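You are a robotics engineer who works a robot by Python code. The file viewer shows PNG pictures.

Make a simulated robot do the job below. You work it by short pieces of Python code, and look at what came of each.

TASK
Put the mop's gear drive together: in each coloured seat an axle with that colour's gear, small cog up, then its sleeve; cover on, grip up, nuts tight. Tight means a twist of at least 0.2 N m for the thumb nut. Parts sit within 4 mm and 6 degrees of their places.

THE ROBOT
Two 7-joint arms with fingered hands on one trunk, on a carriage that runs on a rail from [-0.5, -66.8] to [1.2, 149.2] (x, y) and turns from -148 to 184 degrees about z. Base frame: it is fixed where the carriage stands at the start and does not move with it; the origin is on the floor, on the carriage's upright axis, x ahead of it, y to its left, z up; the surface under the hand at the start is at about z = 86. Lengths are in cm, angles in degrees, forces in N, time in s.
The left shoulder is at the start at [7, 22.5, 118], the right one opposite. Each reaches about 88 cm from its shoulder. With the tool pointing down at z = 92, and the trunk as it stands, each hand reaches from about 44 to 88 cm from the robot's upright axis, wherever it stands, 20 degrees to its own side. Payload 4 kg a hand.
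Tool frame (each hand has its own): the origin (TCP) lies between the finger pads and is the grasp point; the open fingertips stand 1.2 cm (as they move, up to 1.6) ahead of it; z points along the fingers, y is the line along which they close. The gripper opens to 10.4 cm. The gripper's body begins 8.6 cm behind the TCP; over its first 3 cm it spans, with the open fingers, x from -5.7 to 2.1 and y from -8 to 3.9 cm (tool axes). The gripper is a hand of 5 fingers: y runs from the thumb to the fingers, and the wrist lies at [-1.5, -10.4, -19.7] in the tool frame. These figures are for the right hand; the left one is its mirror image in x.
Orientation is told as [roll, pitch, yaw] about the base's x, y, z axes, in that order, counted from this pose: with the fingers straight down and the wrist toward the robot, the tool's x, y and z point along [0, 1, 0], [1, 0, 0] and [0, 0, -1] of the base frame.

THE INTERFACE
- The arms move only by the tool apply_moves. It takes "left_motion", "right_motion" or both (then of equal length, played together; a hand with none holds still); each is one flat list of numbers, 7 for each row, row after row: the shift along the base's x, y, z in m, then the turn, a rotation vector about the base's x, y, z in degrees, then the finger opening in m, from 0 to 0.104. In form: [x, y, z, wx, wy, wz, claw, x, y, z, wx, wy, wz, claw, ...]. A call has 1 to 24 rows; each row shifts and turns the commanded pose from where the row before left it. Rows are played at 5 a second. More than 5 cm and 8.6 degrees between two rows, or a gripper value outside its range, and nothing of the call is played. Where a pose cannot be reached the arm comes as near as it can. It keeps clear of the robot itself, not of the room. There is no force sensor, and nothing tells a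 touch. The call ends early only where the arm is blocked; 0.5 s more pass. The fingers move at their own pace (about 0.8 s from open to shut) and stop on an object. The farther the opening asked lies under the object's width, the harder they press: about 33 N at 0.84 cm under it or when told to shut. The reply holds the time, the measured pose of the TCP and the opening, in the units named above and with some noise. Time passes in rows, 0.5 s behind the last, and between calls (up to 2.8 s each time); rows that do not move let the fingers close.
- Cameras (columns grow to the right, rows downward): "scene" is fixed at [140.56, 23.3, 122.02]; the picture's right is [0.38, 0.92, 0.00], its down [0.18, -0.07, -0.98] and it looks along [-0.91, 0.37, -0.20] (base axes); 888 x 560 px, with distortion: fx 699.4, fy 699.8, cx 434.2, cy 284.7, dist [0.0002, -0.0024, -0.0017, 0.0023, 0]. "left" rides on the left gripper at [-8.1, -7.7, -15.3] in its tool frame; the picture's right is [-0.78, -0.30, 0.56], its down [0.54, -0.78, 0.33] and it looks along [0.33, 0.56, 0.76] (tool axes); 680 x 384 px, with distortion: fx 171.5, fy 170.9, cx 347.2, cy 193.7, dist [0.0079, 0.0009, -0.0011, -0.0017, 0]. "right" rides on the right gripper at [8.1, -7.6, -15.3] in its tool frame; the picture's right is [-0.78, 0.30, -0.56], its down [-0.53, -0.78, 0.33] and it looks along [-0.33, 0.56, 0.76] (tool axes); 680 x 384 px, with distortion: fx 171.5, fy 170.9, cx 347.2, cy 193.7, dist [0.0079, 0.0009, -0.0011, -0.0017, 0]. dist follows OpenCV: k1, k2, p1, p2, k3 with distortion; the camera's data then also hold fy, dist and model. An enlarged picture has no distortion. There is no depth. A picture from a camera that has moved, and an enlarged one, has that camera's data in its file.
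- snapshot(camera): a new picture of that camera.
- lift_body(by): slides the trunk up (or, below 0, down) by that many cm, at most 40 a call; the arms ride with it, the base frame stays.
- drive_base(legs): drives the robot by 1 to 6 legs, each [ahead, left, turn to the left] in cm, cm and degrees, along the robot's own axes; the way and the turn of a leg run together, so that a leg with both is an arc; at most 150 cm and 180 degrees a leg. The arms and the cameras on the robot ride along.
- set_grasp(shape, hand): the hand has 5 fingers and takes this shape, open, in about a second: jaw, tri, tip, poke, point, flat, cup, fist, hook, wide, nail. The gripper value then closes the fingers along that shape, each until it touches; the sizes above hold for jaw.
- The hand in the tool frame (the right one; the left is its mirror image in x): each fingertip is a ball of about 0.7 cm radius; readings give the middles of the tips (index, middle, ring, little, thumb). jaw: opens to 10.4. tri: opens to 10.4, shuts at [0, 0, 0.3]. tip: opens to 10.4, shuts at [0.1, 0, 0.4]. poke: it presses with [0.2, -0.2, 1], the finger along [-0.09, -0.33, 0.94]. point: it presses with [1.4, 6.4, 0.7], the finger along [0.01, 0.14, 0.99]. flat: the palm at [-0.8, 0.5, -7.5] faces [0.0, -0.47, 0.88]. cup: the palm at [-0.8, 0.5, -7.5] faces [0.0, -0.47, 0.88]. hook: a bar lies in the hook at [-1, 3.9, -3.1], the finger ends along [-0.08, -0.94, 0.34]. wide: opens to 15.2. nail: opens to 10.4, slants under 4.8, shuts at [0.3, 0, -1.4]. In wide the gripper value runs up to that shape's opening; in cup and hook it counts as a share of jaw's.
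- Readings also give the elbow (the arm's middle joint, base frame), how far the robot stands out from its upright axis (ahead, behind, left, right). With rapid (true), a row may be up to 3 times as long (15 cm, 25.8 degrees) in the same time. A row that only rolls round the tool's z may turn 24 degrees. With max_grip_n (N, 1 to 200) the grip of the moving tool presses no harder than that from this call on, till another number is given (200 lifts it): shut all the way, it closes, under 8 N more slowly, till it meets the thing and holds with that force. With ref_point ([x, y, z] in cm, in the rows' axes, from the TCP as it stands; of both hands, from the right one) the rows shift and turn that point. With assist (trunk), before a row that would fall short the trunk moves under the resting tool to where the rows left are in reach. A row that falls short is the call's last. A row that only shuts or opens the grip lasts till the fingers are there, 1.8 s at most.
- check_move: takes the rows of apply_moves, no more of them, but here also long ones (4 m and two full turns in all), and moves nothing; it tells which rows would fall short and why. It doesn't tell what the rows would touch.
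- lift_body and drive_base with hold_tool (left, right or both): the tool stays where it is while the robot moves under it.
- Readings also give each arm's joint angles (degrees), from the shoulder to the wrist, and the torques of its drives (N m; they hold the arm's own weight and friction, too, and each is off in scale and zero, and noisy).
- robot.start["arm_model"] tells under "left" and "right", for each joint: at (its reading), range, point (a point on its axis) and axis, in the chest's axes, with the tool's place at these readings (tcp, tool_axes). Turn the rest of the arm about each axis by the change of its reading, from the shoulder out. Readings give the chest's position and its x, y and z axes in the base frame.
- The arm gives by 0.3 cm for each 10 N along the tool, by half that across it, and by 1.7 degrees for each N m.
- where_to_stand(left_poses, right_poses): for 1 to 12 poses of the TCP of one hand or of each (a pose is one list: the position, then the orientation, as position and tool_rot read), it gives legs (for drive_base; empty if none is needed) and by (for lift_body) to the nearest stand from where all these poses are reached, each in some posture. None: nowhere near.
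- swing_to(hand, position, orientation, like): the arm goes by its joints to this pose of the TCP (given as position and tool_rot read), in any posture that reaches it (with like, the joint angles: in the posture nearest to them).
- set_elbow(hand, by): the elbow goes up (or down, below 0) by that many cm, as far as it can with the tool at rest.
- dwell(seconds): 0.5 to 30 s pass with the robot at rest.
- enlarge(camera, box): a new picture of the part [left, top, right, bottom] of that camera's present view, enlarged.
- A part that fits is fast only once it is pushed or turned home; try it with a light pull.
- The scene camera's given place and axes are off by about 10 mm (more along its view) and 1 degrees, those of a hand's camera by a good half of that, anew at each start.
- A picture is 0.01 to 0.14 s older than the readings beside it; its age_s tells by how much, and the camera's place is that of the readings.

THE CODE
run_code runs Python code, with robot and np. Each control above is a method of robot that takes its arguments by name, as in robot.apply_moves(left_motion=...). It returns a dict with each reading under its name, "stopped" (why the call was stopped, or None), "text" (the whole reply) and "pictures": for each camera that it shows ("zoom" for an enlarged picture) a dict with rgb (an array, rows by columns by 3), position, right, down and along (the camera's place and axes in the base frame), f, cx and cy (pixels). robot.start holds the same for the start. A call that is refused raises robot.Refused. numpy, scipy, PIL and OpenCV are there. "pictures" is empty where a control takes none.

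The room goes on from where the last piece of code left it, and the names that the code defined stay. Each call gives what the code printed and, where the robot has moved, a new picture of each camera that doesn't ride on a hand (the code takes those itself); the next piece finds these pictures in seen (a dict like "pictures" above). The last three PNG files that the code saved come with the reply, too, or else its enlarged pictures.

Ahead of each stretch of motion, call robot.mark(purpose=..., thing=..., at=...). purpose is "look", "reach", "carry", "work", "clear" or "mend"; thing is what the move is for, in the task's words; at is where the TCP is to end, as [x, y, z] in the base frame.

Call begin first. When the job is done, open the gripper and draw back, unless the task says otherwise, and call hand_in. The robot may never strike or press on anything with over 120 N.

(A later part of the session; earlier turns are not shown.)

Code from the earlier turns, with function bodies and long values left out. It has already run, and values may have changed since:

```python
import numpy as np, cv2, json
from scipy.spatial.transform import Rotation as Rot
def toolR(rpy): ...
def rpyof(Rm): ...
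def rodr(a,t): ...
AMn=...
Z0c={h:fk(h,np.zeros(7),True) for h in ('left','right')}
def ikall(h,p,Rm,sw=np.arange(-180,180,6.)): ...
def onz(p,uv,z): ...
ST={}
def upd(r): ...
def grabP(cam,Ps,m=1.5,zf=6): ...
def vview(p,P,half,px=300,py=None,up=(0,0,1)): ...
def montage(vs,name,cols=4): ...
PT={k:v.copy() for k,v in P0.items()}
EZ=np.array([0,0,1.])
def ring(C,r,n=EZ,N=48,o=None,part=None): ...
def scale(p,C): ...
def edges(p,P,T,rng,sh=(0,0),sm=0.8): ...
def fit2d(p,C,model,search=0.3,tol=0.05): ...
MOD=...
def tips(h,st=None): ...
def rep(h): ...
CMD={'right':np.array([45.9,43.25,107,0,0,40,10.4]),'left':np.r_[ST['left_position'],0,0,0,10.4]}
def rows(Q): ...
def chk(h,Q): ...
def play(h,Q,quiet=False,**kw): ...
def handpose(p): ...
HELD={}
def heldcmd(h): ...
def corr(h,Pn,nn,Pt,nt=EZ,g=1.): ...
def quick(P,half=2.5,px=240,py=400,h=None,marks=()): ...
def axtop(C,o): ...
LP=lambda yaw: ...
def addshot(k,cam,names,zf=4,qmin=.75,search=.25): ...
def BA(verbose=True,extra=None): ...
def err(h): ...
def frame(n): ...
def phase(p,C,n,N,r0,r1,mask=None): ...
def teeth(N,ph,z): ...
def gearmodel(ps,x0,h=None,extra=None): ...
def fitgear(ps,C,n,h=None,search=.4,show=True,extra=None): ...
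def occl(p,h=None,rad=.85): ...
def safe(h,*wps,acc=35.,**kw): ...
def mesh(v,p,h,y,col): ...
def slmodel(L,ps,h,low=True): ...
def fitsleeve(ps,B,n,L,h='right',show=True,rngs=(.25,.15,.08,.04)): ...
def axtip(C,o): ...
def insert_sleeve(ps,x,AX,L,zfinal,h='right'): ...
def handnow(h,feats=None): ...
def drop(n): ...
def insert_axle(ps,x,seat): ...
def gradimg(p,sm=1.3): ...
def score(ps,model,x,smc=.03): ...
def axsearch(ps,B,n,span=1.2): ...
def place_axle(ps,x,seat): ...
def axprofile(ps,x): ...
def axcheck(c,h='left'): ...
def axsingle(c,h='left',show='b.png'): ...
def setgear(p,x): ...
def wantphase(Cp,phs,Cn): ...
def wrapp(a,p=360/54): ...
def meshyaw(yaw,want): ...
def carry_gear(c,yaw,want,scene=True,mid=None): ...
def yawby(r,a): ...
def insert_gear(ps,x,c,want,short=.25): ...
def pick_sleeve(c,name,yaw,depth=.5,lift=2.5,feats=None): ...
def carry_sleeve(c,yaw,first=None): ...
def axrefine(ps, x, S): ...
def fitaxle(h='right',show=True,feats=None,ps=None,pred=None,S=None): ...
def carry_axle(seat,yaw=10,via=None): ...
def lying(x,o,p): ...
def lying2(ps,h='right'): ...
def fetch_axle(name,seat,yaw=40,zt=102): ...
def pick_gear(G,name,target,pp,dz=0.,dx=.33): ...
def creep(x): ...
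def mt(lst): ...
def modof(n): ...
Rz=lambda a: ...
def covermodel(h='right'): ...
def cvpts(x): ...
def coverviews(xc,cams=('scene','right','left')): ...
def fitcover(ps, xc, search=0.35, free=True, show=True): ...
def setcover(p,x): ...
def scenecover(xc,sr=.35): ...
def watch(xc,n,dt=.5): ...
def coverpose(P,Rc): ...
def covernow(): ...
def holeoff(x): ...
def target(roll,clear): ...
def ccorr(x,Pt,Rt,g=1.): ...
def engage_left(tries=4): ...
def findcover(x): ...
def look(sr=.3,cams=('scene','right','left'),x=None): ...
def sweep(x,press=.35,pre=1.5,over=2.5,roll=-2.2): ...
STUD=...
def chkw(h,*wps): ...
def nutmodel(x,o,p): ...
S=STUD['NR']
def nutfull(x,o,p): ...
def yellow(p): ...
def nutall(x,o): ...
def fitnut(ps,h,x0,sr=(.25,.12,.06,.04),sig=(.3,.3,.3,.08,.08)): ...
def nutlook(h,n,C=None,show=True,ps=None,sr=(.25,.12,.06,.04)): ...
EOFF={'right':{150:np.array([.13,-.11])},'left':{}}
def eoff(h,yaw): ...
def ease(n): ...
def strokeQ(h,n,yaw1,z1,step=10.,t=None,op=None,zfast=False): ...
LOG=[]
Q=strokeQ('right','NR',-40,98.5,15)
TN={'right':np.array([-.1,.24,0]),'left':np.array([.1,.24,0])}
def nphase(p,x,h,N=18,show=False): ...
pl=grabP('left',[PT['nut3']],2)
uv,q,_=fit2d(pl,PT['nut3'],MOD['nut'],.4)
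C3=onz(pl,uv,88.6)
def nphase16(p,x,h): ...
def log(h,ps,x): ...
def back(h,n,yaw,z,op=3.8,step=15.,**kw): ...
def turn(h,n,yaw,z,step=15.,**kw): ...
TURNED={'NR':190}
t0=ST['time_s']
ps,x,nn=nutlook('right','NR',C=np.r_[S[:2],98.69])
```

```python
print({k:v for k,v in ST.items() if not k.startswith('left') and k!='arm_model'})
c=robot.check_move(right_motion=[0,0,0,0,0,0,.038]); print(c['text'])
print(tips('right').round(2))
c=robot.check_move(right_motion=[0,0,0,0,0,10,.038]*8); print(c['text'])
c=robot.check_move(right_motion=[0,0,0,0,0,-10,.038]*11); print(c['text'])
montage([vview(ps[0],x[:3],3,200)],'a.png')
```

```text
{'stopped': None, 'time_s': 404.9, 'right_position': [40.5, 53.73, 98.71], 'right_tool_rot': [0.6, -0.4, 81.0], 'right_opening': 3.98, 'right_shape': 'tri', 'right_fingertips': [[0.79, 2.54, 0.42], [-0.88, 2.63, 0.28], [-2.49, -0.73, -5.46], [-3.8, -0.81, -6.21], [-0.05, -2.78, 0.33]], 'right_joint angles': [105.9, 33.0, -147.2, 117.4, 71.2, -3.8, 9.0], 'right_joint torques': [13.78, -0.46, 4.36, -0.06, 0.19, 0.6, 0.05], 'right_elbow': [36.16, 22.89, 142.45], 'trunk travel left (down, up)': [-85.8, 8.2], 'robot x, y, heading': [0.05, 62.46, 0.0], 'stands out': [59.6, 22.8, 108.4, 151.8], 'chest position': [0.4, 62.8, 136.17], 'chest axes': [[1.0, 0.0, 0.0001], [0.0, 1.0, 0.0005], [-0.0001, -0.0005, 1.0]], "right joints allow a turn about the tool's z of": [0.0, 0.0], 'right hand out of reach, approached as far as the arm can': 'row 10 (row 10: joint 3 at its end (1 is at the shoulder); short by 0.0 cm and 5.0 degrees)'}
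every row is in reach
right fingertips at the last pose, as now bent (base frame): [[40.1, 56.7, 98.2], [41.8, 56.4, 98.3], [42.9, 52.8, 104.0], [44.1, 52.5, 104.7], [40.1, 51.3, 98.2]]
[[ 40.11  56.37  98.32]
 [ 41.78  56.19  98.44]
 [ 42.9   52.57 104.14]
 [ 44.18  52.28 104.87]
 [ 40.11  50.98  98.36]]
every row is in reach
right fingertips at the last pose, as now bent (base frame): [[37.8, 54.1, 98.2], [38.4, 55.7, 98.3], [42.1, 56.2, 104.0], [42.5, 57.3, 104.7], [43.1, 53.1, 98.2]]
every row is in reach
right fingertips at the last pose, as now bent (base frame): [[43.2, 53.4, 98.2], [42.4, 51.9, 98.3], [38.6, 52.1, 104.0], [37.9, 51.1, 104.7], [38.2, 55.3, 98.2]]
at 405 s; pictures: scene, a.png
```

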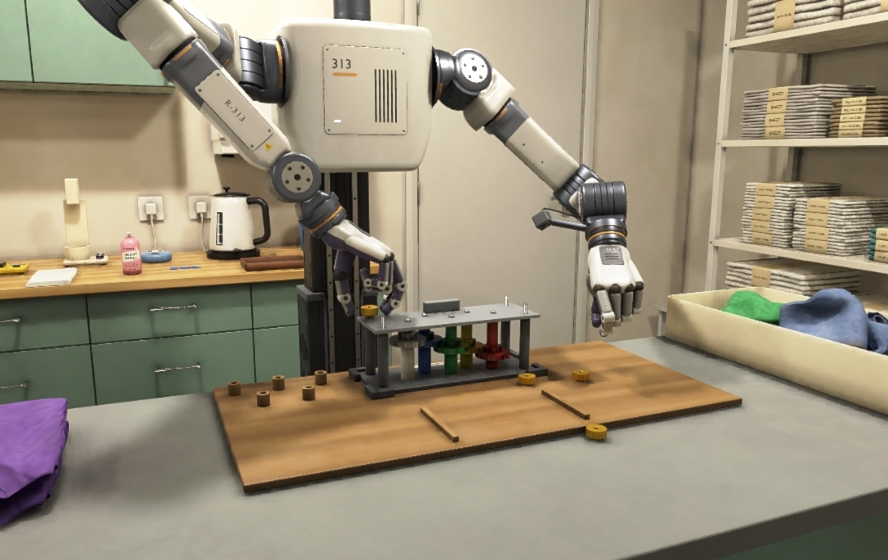

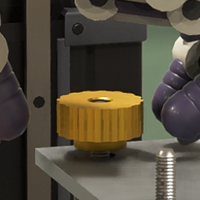

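```python
def cmdpose(h,n=10):
    T=np.array(ST[h+'_fingertips']); op=CMD[h][6]/100; rng=np.random.default_rng(1); A=[]
    for i in range(n):
        d=rng.uniform(-.05,.05,3); c=robot.check_move(**{h+'_motion':list(map(float,d/100))+[0,0,0,float(op)]})
        A.append(np.array(c[h+' fingertips at the last pose, as now bent (base frame)'])-d)
    B=np.mean(A,0); R_,_=Rot.align_vectors(B-B.mean(0),T-T.mean(0)); Rm=R_.as_matrix(); return B.mean(0)-Rm@T.mean(0),rpyof(Rm)
print(cmdpose('right'),cmdpose('left'),CMD['left'])
p0,Rt0,pts,ax=Z0c['right']; print(p0,Rt0.round(2),np.round(pts,1),np.round(ax,2))
def fkj(h,q):
    p0,Rt0,pts,ax=Z0c[h]; Rm=np.eye(3); t=np.zeros(3); A=[];P=[]
    for i in range(7):
        A.append(Rm@ax[i]); P.append(Rm@pts[i]+t); Ri=rodr(np.array(ax[i],float),np.radians(q[i])); t=t+Rm@(pts[i]-Ri@pts[i]); Rm=Rm@Ri
    p=Rm@p0+t; A=np.array(A); J=np.r_[np.cross(A,p-np.array(P)).T,A.T]; return p,Rm@Rt0,J,P[3]
def sim(h,q,path,ch,k=0.,qn=None,w=np.ones(7)):
    q=np.array(q,float); out=[]
    for P,yaw in path:
        for it in range(4):
            p,Rm,J,el=fkj(h,q); e=np.r_[P-ch-p,Rot.from_matrix(toolR([0,0,yaw])@Rm.T).as_rotvec()]
            Ji=w[:,None]*np.linalg.pinv(J*w); dq=Ji@e
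            if it==0 and k: dq+=(np.eye(7)-Ji@J)@(k*np.radians(qn-q))
            q=q+np.degrees(dq)
        out.append(q.copy())
    return np.array(out)
ch=np.array([.45,62.8,136.25]); P=np.array([40.7,54.1,98.5])
for q0,a,b,q1 in [([82,31,-110,94,121,-69,-100],150,60,[76,51,-110,124,46,-36,31]),([76,51,-110,124,46,-36,31],60,-40,[61,25,-98,122,30,-115,135]),([61,25,-98,122,30,-115,135],-40,166,[69,29,-92,91,107,-89,-106]),([69,29,-92,91,107,-89,-106],166,-36,[58,26,-96,123,26,-115,129]),([58,26,-96,123,26,-115,129],-36,81,[106,33,-147,117,71,-4,9])]:
    o=sim('right',q0,[(P,y) for y in np.linspace(a,b,60)],ch); print(o[-1].round(),q1)
montage([vview(ps[0],x[:3],3,200)],'a.png')
```

```text
(array([40.501, 54.01 , 98.562]), array([ 0.708, -0.133, 80.15 ])) (array([53.886, 87.355, 93.929]), array([ -0.113,  -0.057, -25.821])) [ 54.   87.5  94.    0.    0.  -25.    4.2]
[  3.471 -21.015 -88.022] [[-0.   0.8 -0.6]
 [ 1.   0.  -0. ]
 [-0.  -0.6 -0.8]] [[  7.  -15.5   0. ]
 [  7.  -22.5   0. ]
 [  7.  -22.5 -10.2]
 [  9.  -22.5 -34. ]
 [  7.  -22.5 -44.2]
 [  7.  -22.5 -66. ]
 [  7.  -22.5 -71.5]] [[ 0. -1.  0.]
 [-1.  0. -0.]
 [-0. -0. -1.]
 [ 0. -1.  0.]
 [ 0. -0. -1.]
 [ 0. -1.  0.]
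 [-0. -0. -1.]]
[  77.   50. -111.  124.   44.  -36.   33.] [76, 51, -110, 124, 46, -36, 31]
[  47.   25.  -84.  121.   18. -120.  120.] [61, 25, -98, 122, 30, -115, 135]
[ 112.   -7. -166.   91.    8.   54.   23.] [69, 29, -92, 91, 107, -89, -106]
[  33.   23.  -70.  122.    2. -121.  101.] [58, 26, -96, 123, 26, -115, 129]
[ 106.   31. -148.  117.   53.   -4.   28.] [106, 33, -147, 117, 71, -4, 9]
at 405 s; pictures: scene, a.png
```

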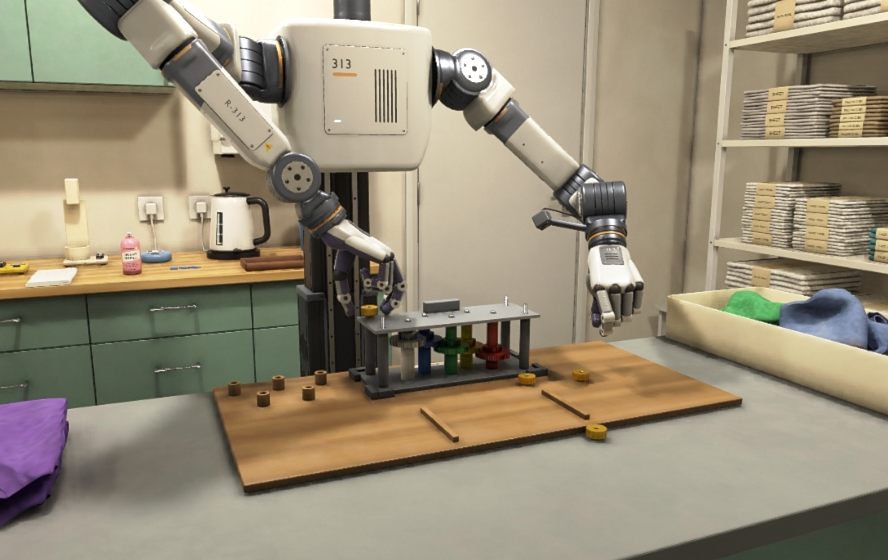

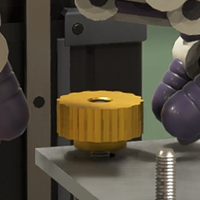

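```python
RG=AMn['right']['rg']
def family(h,n,ymid,ch=None,z=98.4):
    ch=np.array(ST['chest position']) if ch is None else ch; P=np.r_[STUD[n][:2],z]; sg=1 if h=='right' else -1; res=[]
    for m,s,fl,q,el in ikall(h,P-ch,toolR([0,0,ymid])):
        if q[5]>0: continue
        lo=np.arange(ymid,ymid-170,-4.); hi=np.arange(ymid,ymid+170,4.); r=[]; mq=999
        for ys in (lo,hi):
            o=sim(h,q,[(P,y) for y in ys],ch); mg=np.minimum(o-RG[:,0],RG[:,1]-o).min(1); bad=np.where((mg<4)|(o[:,5]>-15))[0]; k=bad[0]-1 if len(bad) else len(ys)-1
            r.append(ys[max(k,0)]); mq=min(mq,np.abs(o[:max(k,0)+1,5]).min())
        res.append((s,round(el[2]+ch[2],1),r,round(mq),q.round().astype(int).tolist()))
    return res
for r in family('right','NR',81):
    if r[0]<=-60: print(r)
montage([vview(ps[0],x[:3],3,200)],'a.png')
```

```text
(np.float64(-132.0), np.float64(142.2), [np.float64(81.0), np.float64(81.0)], 5, [105, 33, -146, 117, 66, -5, 14])
(np.float64(-126.0), np.float64(140.3), [np.float64(81.0), np.float64(81.0)], 10, [102, 37, -141, 117, 76, -10, 1])
(np.float64(-120.0), np.float64(138.2), [np.float64(-27.0), np.float64(81.0)], 15, [97, 40, -135, 117, 78, -15, -4])
(np.float64(-114.0), np.float64(136.0), [np.float64(-23.0), np.float64(249.0)], 19, [92, 44, -128, 117, 79, -20, -8])
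(np.float64(-108.0), np.float64(133.7), [np.float64(-23.0), np.float64(249.0)], 25, [87, 46, -121, 117, 78, -25, -10])
(np.float64(-102.0), np.float64(131.3), [np.float64(-23.0), np.float64(249.0)], 30, [80, 49, -112, 117, 77, -30, -13])
(np.float64(-96.0), np.float64(128.8), [np.float64(-23.0), np.float64(249.0)], 36, [73, 50, -104, 117, 76, -36, -15])
(np.float64(-90.0), np.float64(126.3), [np.float64(-19.0), np.float64(249.0)], 40, [65, 51, -94, 117, 75, -41, -17])
(np.float64(-84.0), np.float64(123.8), [np.float64(-19.0), np.float64(249.0)], 45, [57, 51, -85, 117, 74, -46, -19])
(np.float64(-78.0), np.float64(121.4), [np.float64(-19.0), np.float64(221.0)], 50, [49, 50, -75, 117, 72, -51, -21])
(np.float64(-72.0), np.float64(119.0), [np.float64(-19.0), np.float64(205.0)], 55, [42, 48, -67, 117, 71, -56, -23])
(np.float64(-66.0), np.float64(116.6), [np.float64(-23.0), np.float64(189.0)], 59, [36, 46, -59, 117, 69, -61, -25])
(np.float64(-60.0), np.float64(114.4), [np.float64(-27.0), np.float64(181.0)], 64, [30, 43, -51, 117, 67, -66, -28])
at 405 s; pictures: a.png
```

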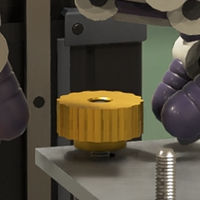

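```python
robot.mark(purpose='mend',thing='thumb nut',at=[40.5,54.0,98.6])
r=upd(robot.set_elbow(hand='right',by=-13.5)); print(r['text'][:300]); rep('right'); print(ST['right_elbow'],ST["right joints allow a turn about the tool's z of"])
print(cmdpose('right'))
o=sim('right',ST['right_joint angles'],[(np.r_[S[:2],98.4],y) for y in np.arange(81,282,5.)],np.array(ST['chest position'])); print(np.c_[np.arange(81,282,5.),o][::4].round())
for n in (12,14,16,17,18): print(81+10*n,robot.check_move(right_motion=[0,0,0,0,0,10,.038]*n)['text'][:200])
montage(quick(S,3,400,400,'right'),'a.png')
```

```text
time_s: 406.4
left_position: [53.88, 87.35, 93.91]
left_tool_rot: [0.1, 0.1, -25.1]
left_opening: 4.21
left_shape: nail
left_fingertips: [[-0.13, 2.83, -1.38], [0.85, -0.41, -4.77], [2.55, -0.7, -5.52], [3.61, -0.86, -6.22], [-0.21, -2.92, -1.5]]
left_joint angles: [18.6, 45.0, -32.8, 102.2, 42.8, -
right t 406.4 p [40.55, 53.82, 98.51] rot [0.6, -0.2, 80.9] open 3.98 q [74, 51, -105, 117, 78, -34, -16] chest [0.51, 62.8, 136.32] stop None
[29.39, 15.53, 129.36] [0.0, 0.0]
(array([40.501, 54.01 , 98.562]), array([ 0.708, -0.133, 80.15 ]))
[[  81.   74.   50. -105.  117.   76.  -35.  -15.]
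 [ 101.   75.   46. -104.  110.  100.  -42.  -50.]
 [ 121.   74.   41. -102.  103.  110.  -55.  -73.]
 [ 141.   75.   36. -101.   97.  114.  -68.  -90.]
 [ 161.   76.   30. -102.   92.  114.  -79. -105.]
 [ 181.   77.   24. -104.   89.  112.  -88. -119.]
 [ 201.   79.   19. -106.   89.  107.  -94. -132.]
 [ 221.   80.   15. -109.   91.  102.  -99. -144.]
 [ 241.   82.   12. -112.   95.   95. -101. -156.]
 [ 261.   84.   11. -116.  101.   86. -101. -168.]
 [ 281.   87.   10. -120.  108.   77.  -99. -179.]]
201 every row is in reach
right fingertips at the last pose, as now bent (base frame): [[38.4, 52.3, 98.2], [37.8, 53.9, 98.3], [40.3, 56.6, 104.0], [40.0, 57.8, 104.7], [43.0, 54.9, 98.2]]
221 every row is in reach
right fingertips at the last pose, as now bent (base frame): [[39.1, 51.7, 98.2], [38.0, 52.9, 98.3], [39.4, 56.4, 104.0], [38.7, 57.4, 104.7], [42.6, 55.7, 98.2]]
241 every row is in reach
right fingertips at the last pose, as now bent (base frame): [[40.0, 51.3, 98.2], [38.5, 52.1, 98.3], [38.6, 55.9, 104.0], [37.6, 56.5, 104.7], [41.8, 56.3, 98.2]]
251 every row is in reach
right fingertips at the last pose, as now bent (base frame): [[40.4, 51.2, 98.2], [38.8, 51.8, 98.3], [38.3, 55.5, 104.0], [37.2, 56.0, 104.7], [41.4, 56.5, 98.2]]
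261 every row is in reach
right fingertips at the last pose, as now bent (base frame): [[40.9, 51.3, 98.2], [39.2, 51.5, 98.3], [38.1, 55.1, 104.0], [36.9, 55.4, 104.7], [40.9, 56.6, 98.2]]
at 406 s; pictures: scene, a.png
```

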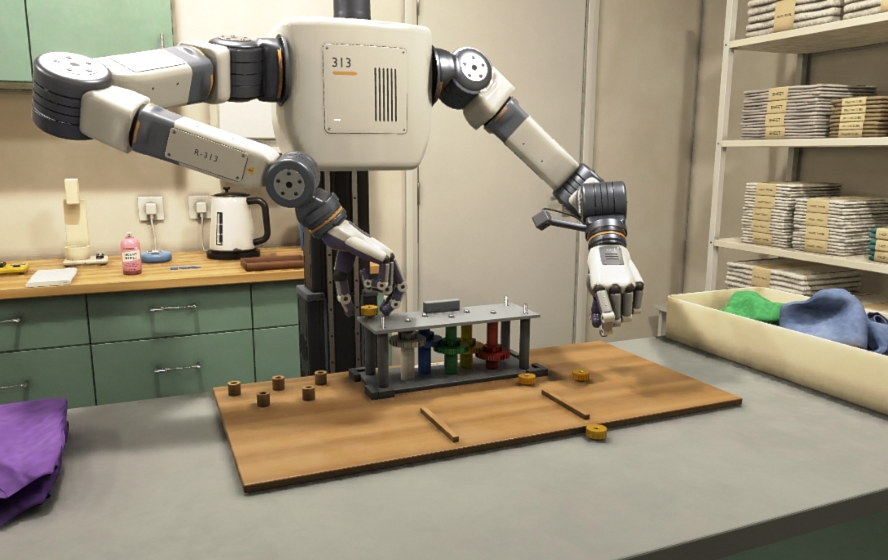

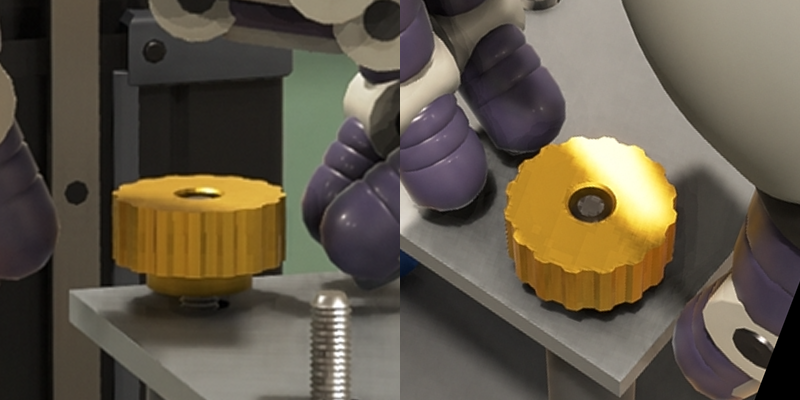

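```python
CMD['right']=np.array([40.52,54.0,98.55,.7,-.3,80.8,3.8])
for k in [k for k in ST if 'out of reach' in k]: ST.pop(k)
def play(h,Q,quiet=False,**kw):
    n=len(Q)-1; k=-(-n//24); cuts=np.linspace(0,n,k+1).round().astype(int)
    for a,b in zip(cuts,cuts[1:]):
        r=upd(robot.apply_moves(**{h+'_motion':rows(Q[a:b+1])},**kw)); CMD[h]=Q[b].copy()
        sh=[k for k in r if 'out of reach' in k]
        if r['stopped'] or sh: print('STOPPED',r['stopped'],[r[k] for k in sh]); rep(h); raise RuntimeError('stopped')
    if not quiet: print('%s t %.1f %d rows p %s err %s rot %s open %.2f q %s cz %.1f'%(h,ST['time_s'],n,ST[h+'_position'],(np.array(ST[h+'_position'])-CMD[h][:3]).round(2),ST[h+'_tool_rot'],ST[h+'_opening'],np.round(ST[h+'_joint angles']).astype(int).tolist(),ST['chest position'][2]))
    return r
def swingQ(h,n,yaw,z,op,step=16.,lead=2):
    # the fingers open or close in the first rows, which barely turn
    c=CMD[h].copy(); Q=[c]; s=np.sign(yaw-c[5])
    if abs(op-c[6])>.01:
        for k in range(lead): o=Q[-1].copy(); o[6]=op; o[5]+=s*.5; Q.append(o)
    CMD[h]=Q[-1].copy(); R_=strokeQ(h,n,yaw,z,step,t=TN[h]); CMD[h]=c
    w=np.clip(1-np.arange(len(R_))/6.,0,1); R_[:,3:5]*=w[:,None]
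    return np.r_[np.array(Q),R_[1:]]
def swing(h,n,yaw,z,op,step=16.,lead=2,**kw):
    Q=swingQ(h,n,yaw,z,op,step,lead); c=chk(h,Q)
    if 'every row is in reach' not in c['text']: print(c['text']); raise RuntimeError('reach')
    return play(h,Q,**kw)
robot.mark(purpose='work',thing='thumb nut',at=[40.8,54.1,98.5])
swing('right','NR',248,98.52,3.8)
ps,x,nn=nutlook('right','NR',C=np.r_[S[:2],98.69]); log('right',ps,x)
```

```text
right t 409.4 12 rows p [40.93, 54.43, 98.56] err [0.09 0.02 0.04] rot [-0.1, 0.1, -111.7] open 3.98 q [82, 12, -113, 97, 92, -102, -161] cz 136.2
locate 6 d [ 0.09 -0.04 -0.01] [-0.02  0.06 -0.03] res 0.007
t 409.4 nut [40.734 54.113 98.685] off [-0.056  0.003  0.085] tilt [0.1 0. ] q 0.72 in tool [-0.07  0.45 -0.18] hand-cmd [ 0.12  0.1  -0.02] [[0.79, 2.54, 0.42], [-0.88, 2.63, 0.28], [-0.05, -2.78, 0.33]]
   cmd yaw 248.0 read -111.7 cam -111.67 phase 1.7 (0.031) tq [14.98, 1.45, 5.2, 0.34, 0.61, -0.76, 0.05]
at 409 s; pictures: scene, a.png
```

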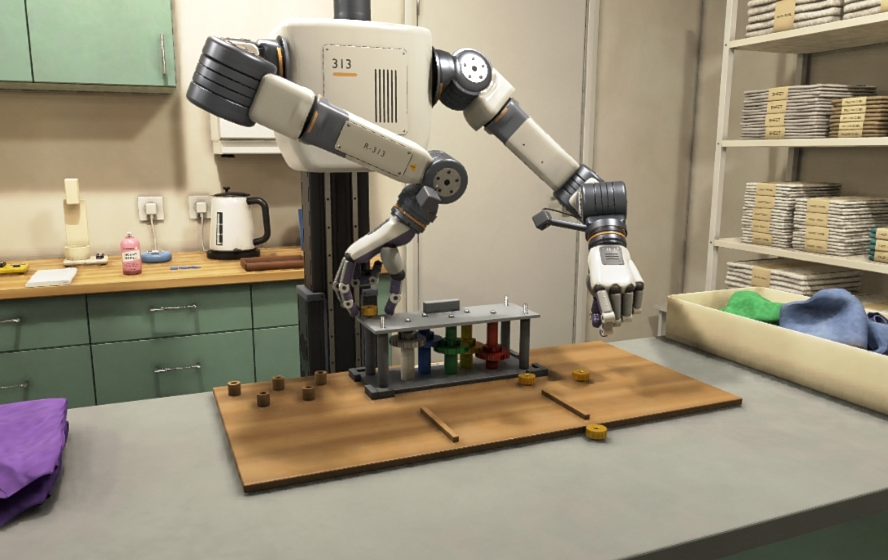

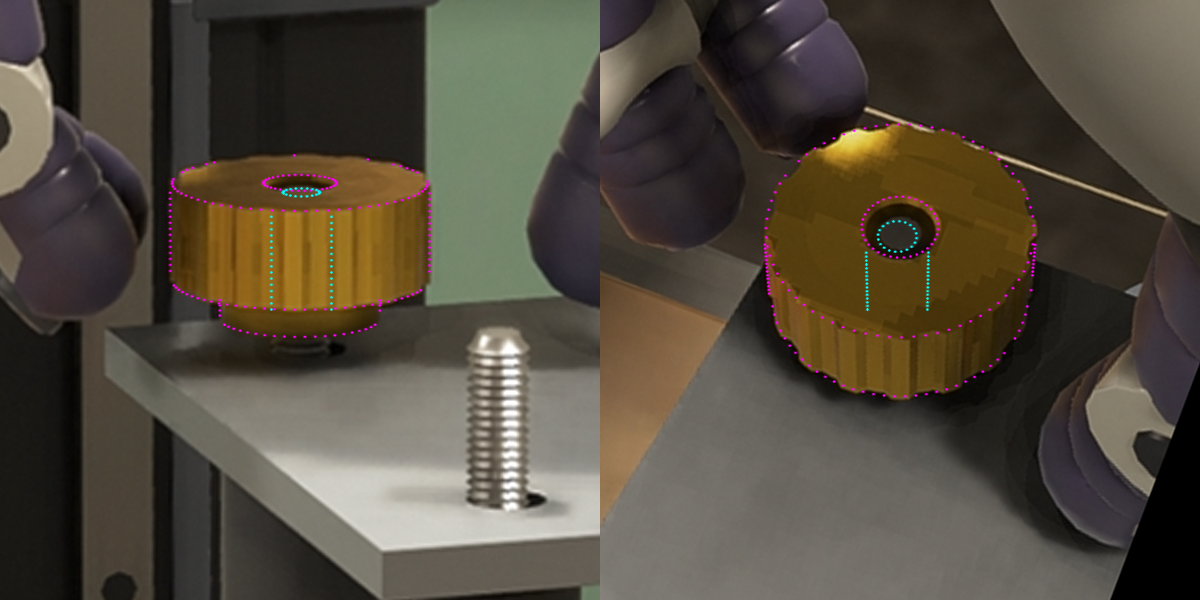

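```python
STUD['NR'][:2]=[40.76,54.11]; S=STUD['NR']
EOFF['right']={-20:np.array([.07,-.06]),60:np.array([.11,-.1]),150:np.array([.1,-.07]),248:np.array([.1,.06])}
swing('right','NR',-18,98.45,0); print([ST['right_fingertips'][j] for j in(0,1,4)],ST['right_joint torques'])
swing('right','NR',248,98.48,3.8)
ps,x,nn=nutlook('right','NR',C=np.r_[S[:2],98.62]); log('right',ps,x)
```

```text
right t 413.7 20 rows p [40.53, 54.23, 98.45] err [ 0.04 -0.11  0.  ] rot [0.8, -0.2, -17.8] open 1.92 q [41, 32, -80, 128, 9, -107, 97] cz 136.3
[[0.8, 1.78, 0.38], [-0.91, 1.86, 0.33], [-0.08, -1.52, 0.31]] [10.94, 1.04, 4.54, 3.97, -0.76, 0.26, 0.14]
right t 418.1 20 rows p [40.85, 54.09, 98.6] err [ 0.01 -0.15  0.12] rot [0.1, 0.0, -111.7] open 3.92 q [82, 12, -112, 97, 91, -102, -161] cz 136.2
locate 6 d [-0.03 -0.03 -0.01] [-0.01  0.13 -0.1 ] res 0.011
t 418.1 nut [40.76  54.113 98.634] off [-0.     0.003  0.034] tilt [0.1 0.3] q 0.74 in tool [-0.1   0.23 -0.07] hand-cmd [0.09 0.06 0.08] [[0.82, 2.59, 0.45], [-0.84, 2.66, 0.35], [0.02, -2.7, 0.37]]
   cmd yaw 248.0 read -111.7 cam -111.77 phase 5.0 (0.027) tq [15.79, 0.19, 5.35, 0.4, 0.57, -0.81, 0.09]
at 418 s; pictures: scene, a.png
```

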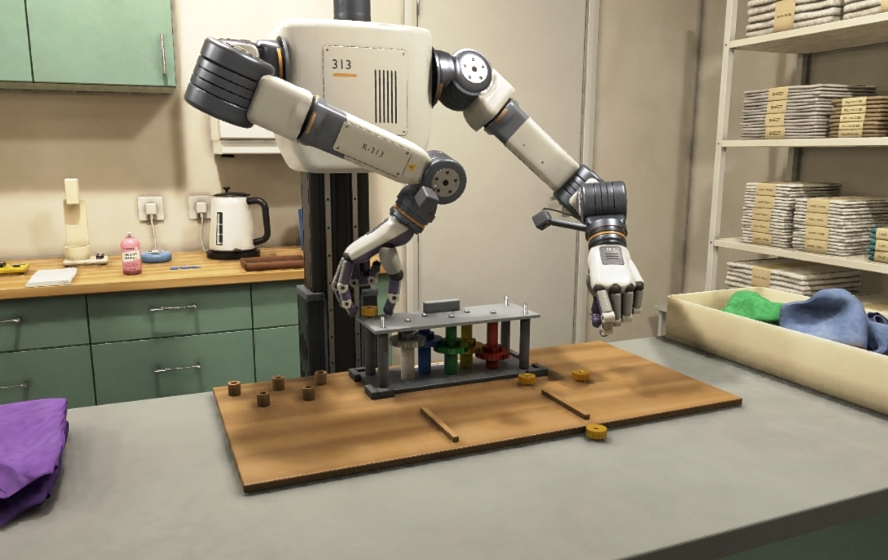

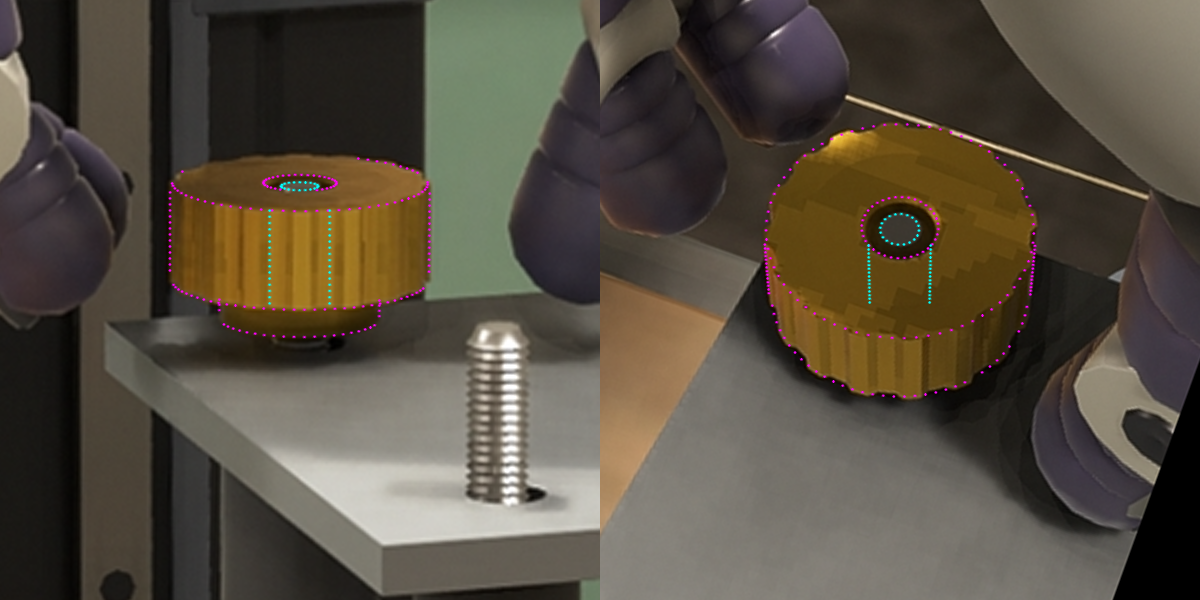

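```python
for z in (98.4,98.34):
    swing('right','NR',-18,z,0); print([ST['right_fingertips'][j] for j in(0,1,4)],ST['right_joint torques'])
    swing('right','NR',248,z+.03,3.8)
    ps,x,nn=nutlook('right','NR',C=np.r_[S[:2],x[2]-.06]); log('right',ps,x)
```

```text
right t 422.6 20 rows p [40.55, 54.31, 98.54] err [ 0.06 -0.03  0.14] rot [0.2, -0.2, -17.9] open 1.99 q [42, 32, -81, 128, 10, -108, 98] cz 136.3
[[0.96, 1.63, 0.37], [-0.93, 1.88, 0.43], [-0.16, -1.63, 0.23]] [10.77, 1.68, 3.7, 4.25, -0.19, -0.34, -0.02]
right t 427.2 20 rows p [40.86, 54.11, 98.59] err [ 0.02 -0.13  0.16] rot [0.0, 0.0, -111.7] open 3.91 q [85, 11, -116, 97, 94, -99, -161] cz 136.2
locate 6 d [ 0.11  0.07 -0.  ] [ 0.    0.04 -0.06] res 0.009
t 427.2 nut [40.765 54.121 98.573] off [ 0.005  0.011 -0.027] tilt [-0. -0.] q 0.72 in tool [-0.09  0.25 -0.02] hand-cmd [0.1  0.08 0.12] [[0.85, 2.6, 0.38], [-0.93, 2.74, 0.28], [0.0, -2.71, 0.27]]
   cmd yaw 248.0 read -111.7 cam -111.64 phase 9.8 (0.026) tq [15.83, 1.03, 5.16, 0.05, 0.57, -0.81, 0.06]
right t 431.7 20 rows p [40.57, 54.28, 98.6] err [ 0.08 -0.06  0.26] rot [0.3, -0.5, -17.8] open 1.95 q [45, 32, -84, 127, 12, -106, 101] cz 136.3
[[0.88, 1.5, 0.32], [-0.88, 1.67, 0.48], [-0.03, -1.59, 0.22]] [9.88, 1.43, 3.51, 3.8, -0.4, -0.08, 0.12]
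right t 436.2 20 rows p [40.89, 54.15, 98.4] err [ 0.05 -0.09  0.03] rot [-0.2, 0.1, -111.8] open 3.75 q [86, 10, -117, 97, 95, -98, -161] cz 136.1
locate 6 d [ 0.11  0.04 -0.05] [ 0.04  0.05 -0.1 ] res 0.005
t 436.2 nut [40.756 54.122 98.517] off [-0.004  0.012 -0.083] tilt [0.1 0.2] q 0.75 in tool [-0.05  0.24 -0.15] hand-cmd [ 0.05  0.09 -0.  ] [[0.9, 2.61, 0.39], [-0.91, 2.6, 0.4], [-0.01, -2.66, 0.26]]
   cmd yaw 248.0 read -111.8 cam -111.79 phase 0.2 (0.032) tq [15.74, 1.19, 4.71, -0.09, 0.5, -0.75, 0.09]
at 436 s; pictures: scene, a.png
```

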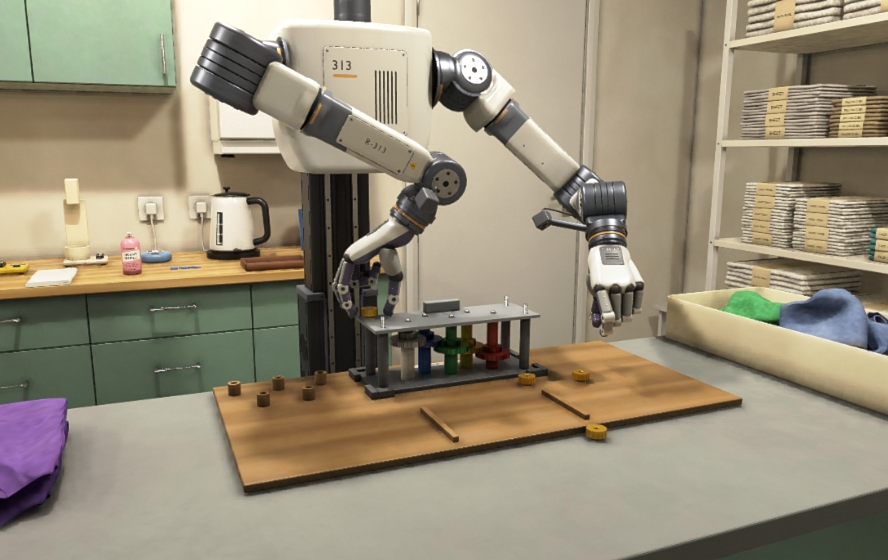

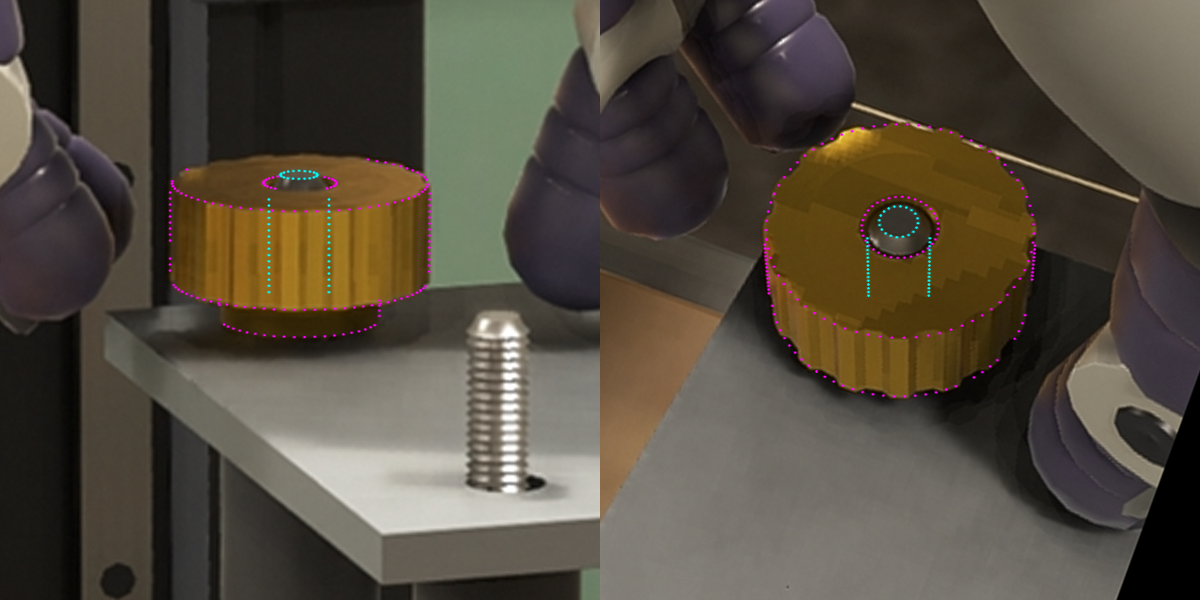

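```python
def swingQ(h,n,yaw,z,op,step=16.,lead=2):
    c=CMD[h].copy(); Q=[c]; s=np.sign(yaw-c[5])
    if abs(op-c[6])>.01:
        for k in range(max(lead,1)): o=Q[-1].copy(); o[6]=op; o[5]+=s*.5*(lead>0); Q.append(o)
    CMD[h]=Q[-1].copy(); R_=strokeQ(h,n,yaw,z,step,t=TN[h]); CMD[h]=c
    w=np.clip(1-np.arange(len(R_))/6.,0,1); R_[:,3:5]*=w[:,None]
    return np.r_[np.array(Q),R_[1:]]
swing('right','NR',-18,98.33,0,lead=0); print([ST['right_fingertips'][j] for j in(0,1,4)],ST['right_joint torques'])
swing('right','NR',248,98.35,3.8,lead=0)
ps,x,nn=nutlook('right','NR',C=np.r_[S[:2],x[2]-.06]); log('right',ps,x)
```

```text
right t 441.1 19 rows p [40.65, 54.28, 98.56] err [ 0.16 -0.06  0.23] rot [0.8, -0.2, -17.8] open 1.83 q [47, 32, -86, 128, 13, -106, 102] cz 136.2
[[0.9, 1.6, 0.46], [-0.87, 1.66, 0.42], [-0.01, -1.6, 0.35]] [11.17, 1.18, 4.76, 4.04, -0.63, 0.07, 0.09]
right t 446.0 19 rows p [40.66, 54.17, 98.33] err [-0.18 -0.07 -0.02] rot [0.0, -0.1, -111.8] open 3.94 q [86, 10, -117, 97, 95, -98, -161] cz 136.1
locate 6 d [ 0.06  0.02 -0.01] [ 0.12  0.07 -0.3 ] res 0.007
t 446.0 nut [40.725 54.125 98.438] off [-0.035  0.015 -0.162] tilt [-0.1 -0. ] q 0.76 in tool [ 0.    0.21 -0.01] hand-cmd [-0.04  0.09  0.08] [[0.88, 2.54, 0.37], [-0.92, 2.62, 0.37], [0.0, -2.63, 0.35]]
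   cmd yaw 248.0 read -111.8 cam -111.98 phase -5.9 (0.026) tq [15.89, 0.37, 4.54, 0.18, 0.41, -0.67, -0.03]
at 446 s; pictures: scene, a.png
```

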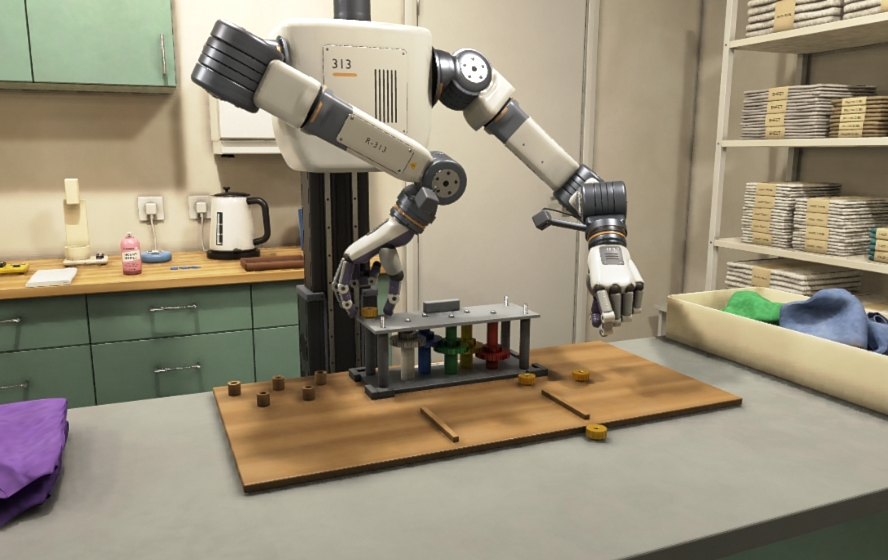

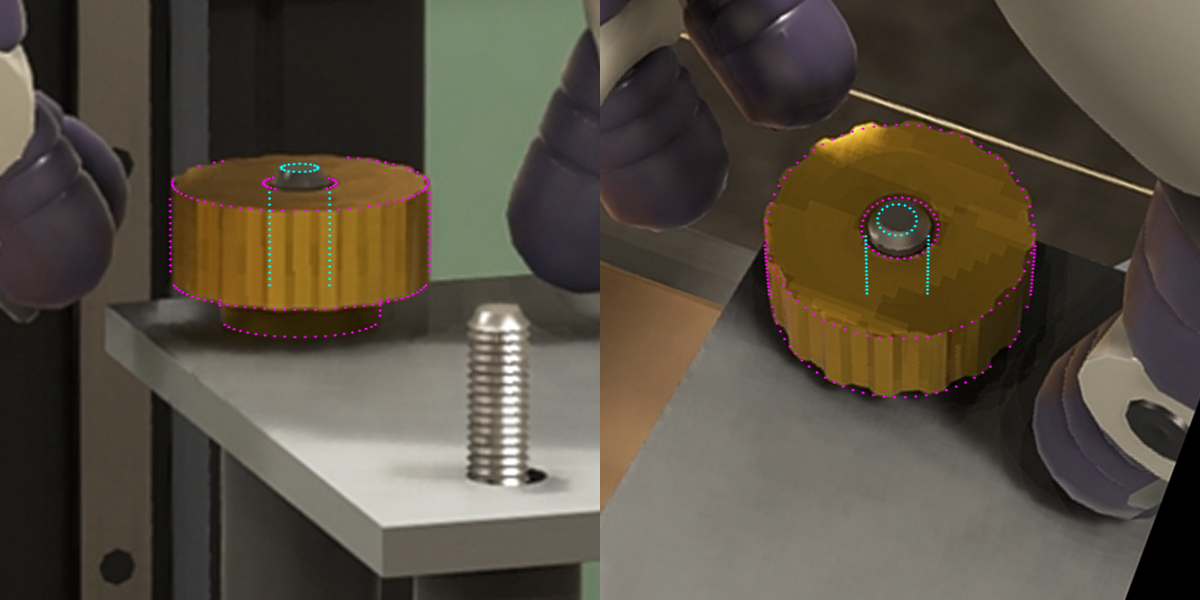

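```python
STUD['NR'][:2]=[40.745,54.12]; S=STUD['NR']
r1=robot.snapshot(camera='right'); r2=robot.snapshot(camera='right'); print([k for k in r1 if k not in('text',)], r1.get('right_joint torques'),r2.get('right_joint torques'))
swing('right','NR',140,98.36,0,lead=0,max_grip_n=22); print([ST['right_fingertips'][j] for j in(0,1,4)])
ps,x,nn=nutlook('right','NR',C=np.r_[S[:2],98.41]); log('right',ps,x)
print('expected phase',((-5.9-108)+11.25)%22.5-11.25)
```

```text
['stopped', 'taken', 'pictures'] None None
right t 449.3 9 rows p [40.69, 53.9, 98.3] err [-0.07 -0.06 -0.06] rot [0.2, -0.3, 139.9] open 1.55 q [79, 35, -107, 97, 118, -64, -91] cz 136.0
[[0.81, 1.41, 0.43], [-1.08, 1.54, 0.31], [0.11, -1.59, 0.2]]
locate 7 d [ 0.12 -0.09  0.1 ] [ 0.02 -0.   -0.  ] res 0.007
t 449.3 nut [40.705 54.149 98.395] off [-0.04   0.029 -0.205] tilt [-0.4 -0.5] q 0.70 in tool [-0.06  0.2  -0.01] hand-cmd [0.06 0.01 0.03] [[0.81, 1.41, 0.43], [-1.08, 1.54, 0.31], [0.11, -1.59, 0.2]]
   cmd yaw 140.0 read 139.9 cam 139.99 phase 4.0 (0.034) tq [15.62, 2.71, 6.31, 0.57, 0.68, 0.11, -0.06]
expected phase -1.4000000000000057
at 449 s; pictures: scene, a.png
```

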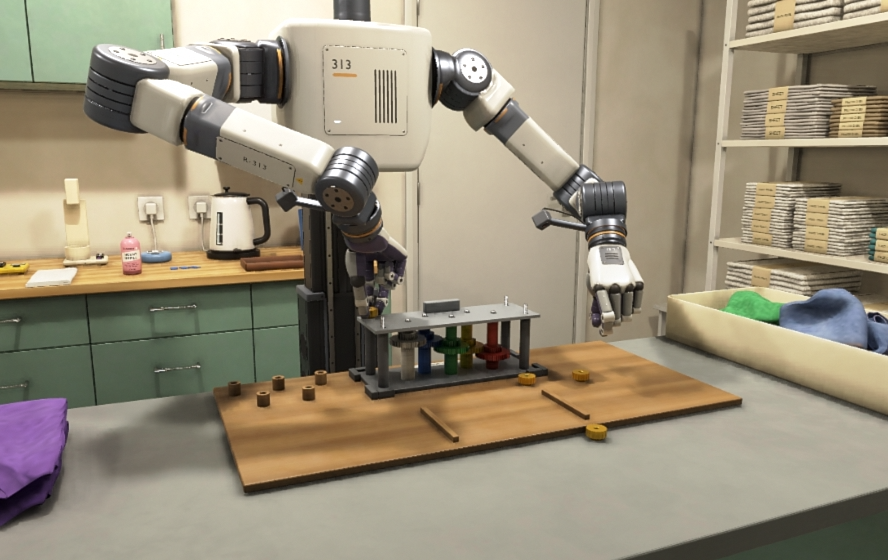

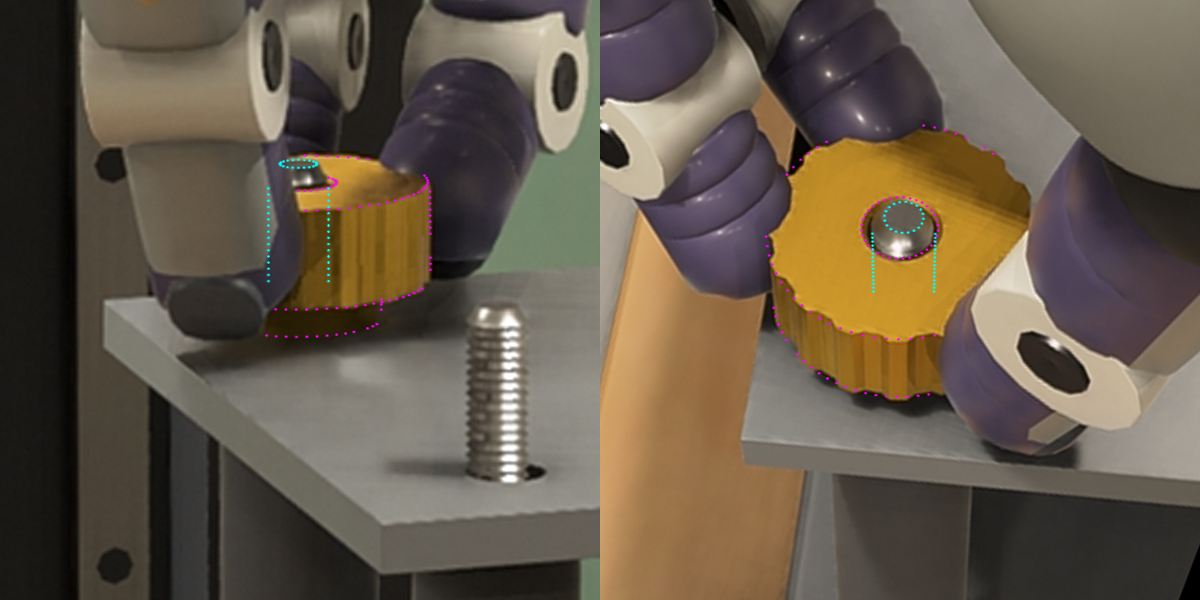

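```python
for yw in (125,110):
    ph0=LOG[-1][4][0]; y0=CMD['right'][5]
    swing('right','NR',yw,98.34,0,step=8)
    ps,x,nn=nutlook('right','NR',C=np.r_[S[:2],98.4]); log('right',ps,x)
    print('   lag of the nut',((LOG[-1][4][0]-(ph0+yw-y0))+4)%22.5-4)
```

```text
right t 450.1 3 rows p [40.65, 53.88, 98.32] err [-0.05 -0.06 -0.02] rot [0.1, 0.0, 125.2] open 1.47 q [80, 40, -108, 102, 116, -54, -79] cz 136.2
locate 6 d [ 0.14 -0.09  0.08] [ 0.08 -0.07  0.14] res 0.005
t 450.1 nut [40.733 54.116 98.405] off [-0.012 -0.004 -0.195] tilt [0.1 0.6] q 0.72 in tool [-0.07  0.19  0.04] hand-cmd [ 0.09 -0.02  0.1 ] [[0.81, 1.41, 0.43], [-1.01, 1.51, 0.4], [0.11, -1.53, 0.17]]
   cmd yaw 125.0 read 125.2 cam 125.38 phase -10.6 (0.025) tq [14.22, 3.14, 5.23, 1.06, 0.73, -0.35, 0.04]
   lag of the nut 0.48306212765739787
right t 451.2 3 rows p [40.56, 53.98, 98.38] err [-0.07  0.04  0.04] rot [0.1, -0.2, 110.2] open 1.46 q [80, 44, -110, 107, 111, -44, -64] cz 136.5
locate 5 d [ 0.14 -0.02 -0.03] [-0.02 -0.04 -0.05] res 0.009
t 451.2 nut [40.758 54.106 98.407] off [ 0.013 -0.014 -0.193] tilt [-0.1  0.3] q 0.75 in tool [-0.14  0.17 -0.  ] hand-cmd [ 0.06 -0.04  0.06] [[1.0, 1.29, 0.32], [-1.01, 1.51, 0.4], [-0.15, -1.61, 0.2]]
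   cmd yaw 110.0 read 110.2 cam 110.26 phase 4.3 (0.028) tq [14.39, 3.08, 5.18, 1.22, 0.56, -0.1, 0.09]
   lag of the nut 7.316577525065078
at 451 s; pictures: scene, a.png
```

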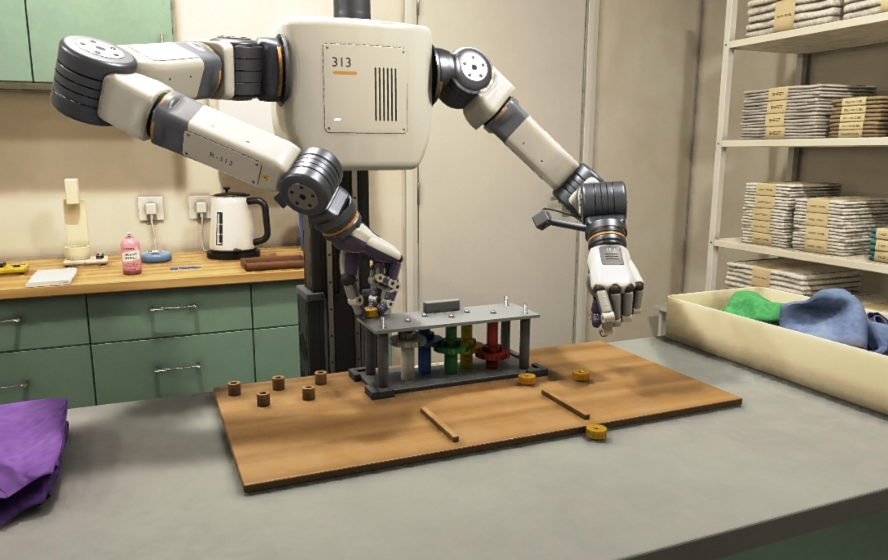

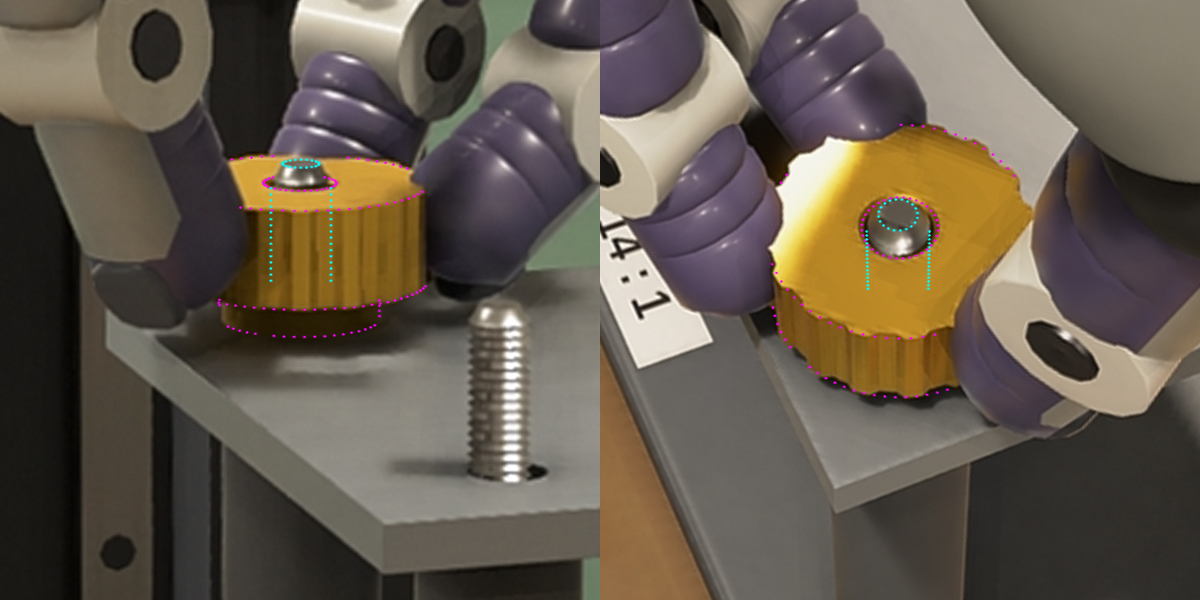

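```python
for yw in (97,84):
    ph0=LOG[-1][4][0]; y0=CMD['right'][5]
    swing('right','NR',yw,98.34,0,step=8)
    ps,x,nn=nutlook('right','NR',C=np.r_[S[:2],98.4]); log('right',ps,x)
    print('   lag of the nut',((LOG[-1][4][0]-(ph0+yw-y0))+4)%22.5-4)
```

```text
right t 452.2 3 rows p [40.55, 54.0, 98.37] err [-0.02  0.04  0.03] rot [0.2, -0.3, 97.2] open 1.49 q [82, 46, -114, 112, 102, -34, -46] cz 136.5
locate 4 d [ 0.12  0.03 -0.03] [ 0.02 -0.07 -0.07] res 0.006
t 452.2 nut [40.732 54.121 98.399] off [-0.013  0.001 -0.201] tilt [-0.1 -0.3] q 0.79 in tool [-0.11  0.19  0.  ] hand-cmd [ 0.08 -0.04  0.06] [[1.09, 1.32, 0.48], [-1.01, 1.51, 0.4], [-0.09, -1.58, 0.2]]
   cmd yaw 97.0 read 97.2 cam 97.15 phase -8.3 (0.033) tq [13.23, 2.01, 4.46, 1.91, 0.64, -0.06, 0.11]
   lag of the nut 0.4765815970542775
right t 453.3 3 rows p [40.58, 53.99, 98.39] err [0.07 0.01 0.05] rot [-0.2, -0.1, 84.3] open 1.43 q [86, 47, -120, 117, 84, -26, -19] cz 136.0
locate 5 d [ 0.08 -0.04  0.02] [-0.04 -0.02 -0.1 ] res 0.004
t 453.3 nut [40.734 54.068 98.395] off [-0.011 -0.052 -0.205] tilt [0.  0.2] q 0.80 in tool [-0.05  0.16  0.  ] hand-cmd [ 0.15 -0.07  0.06] [[0.99, 1.38, 0.48], [-1.01, 1.51, 0.4], [-0.05, -1.62, 0.24]]
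   cmd yaw 84.0 read 84.3 cam 84.23 phase -3.2 (0.030) tq [12.23, 1.73, 4.8, 1.48, 0.58, 0.09, -0.02]
   lag of the nut 18.063634267134894
at 453 s; pictures: scene, a.png
```

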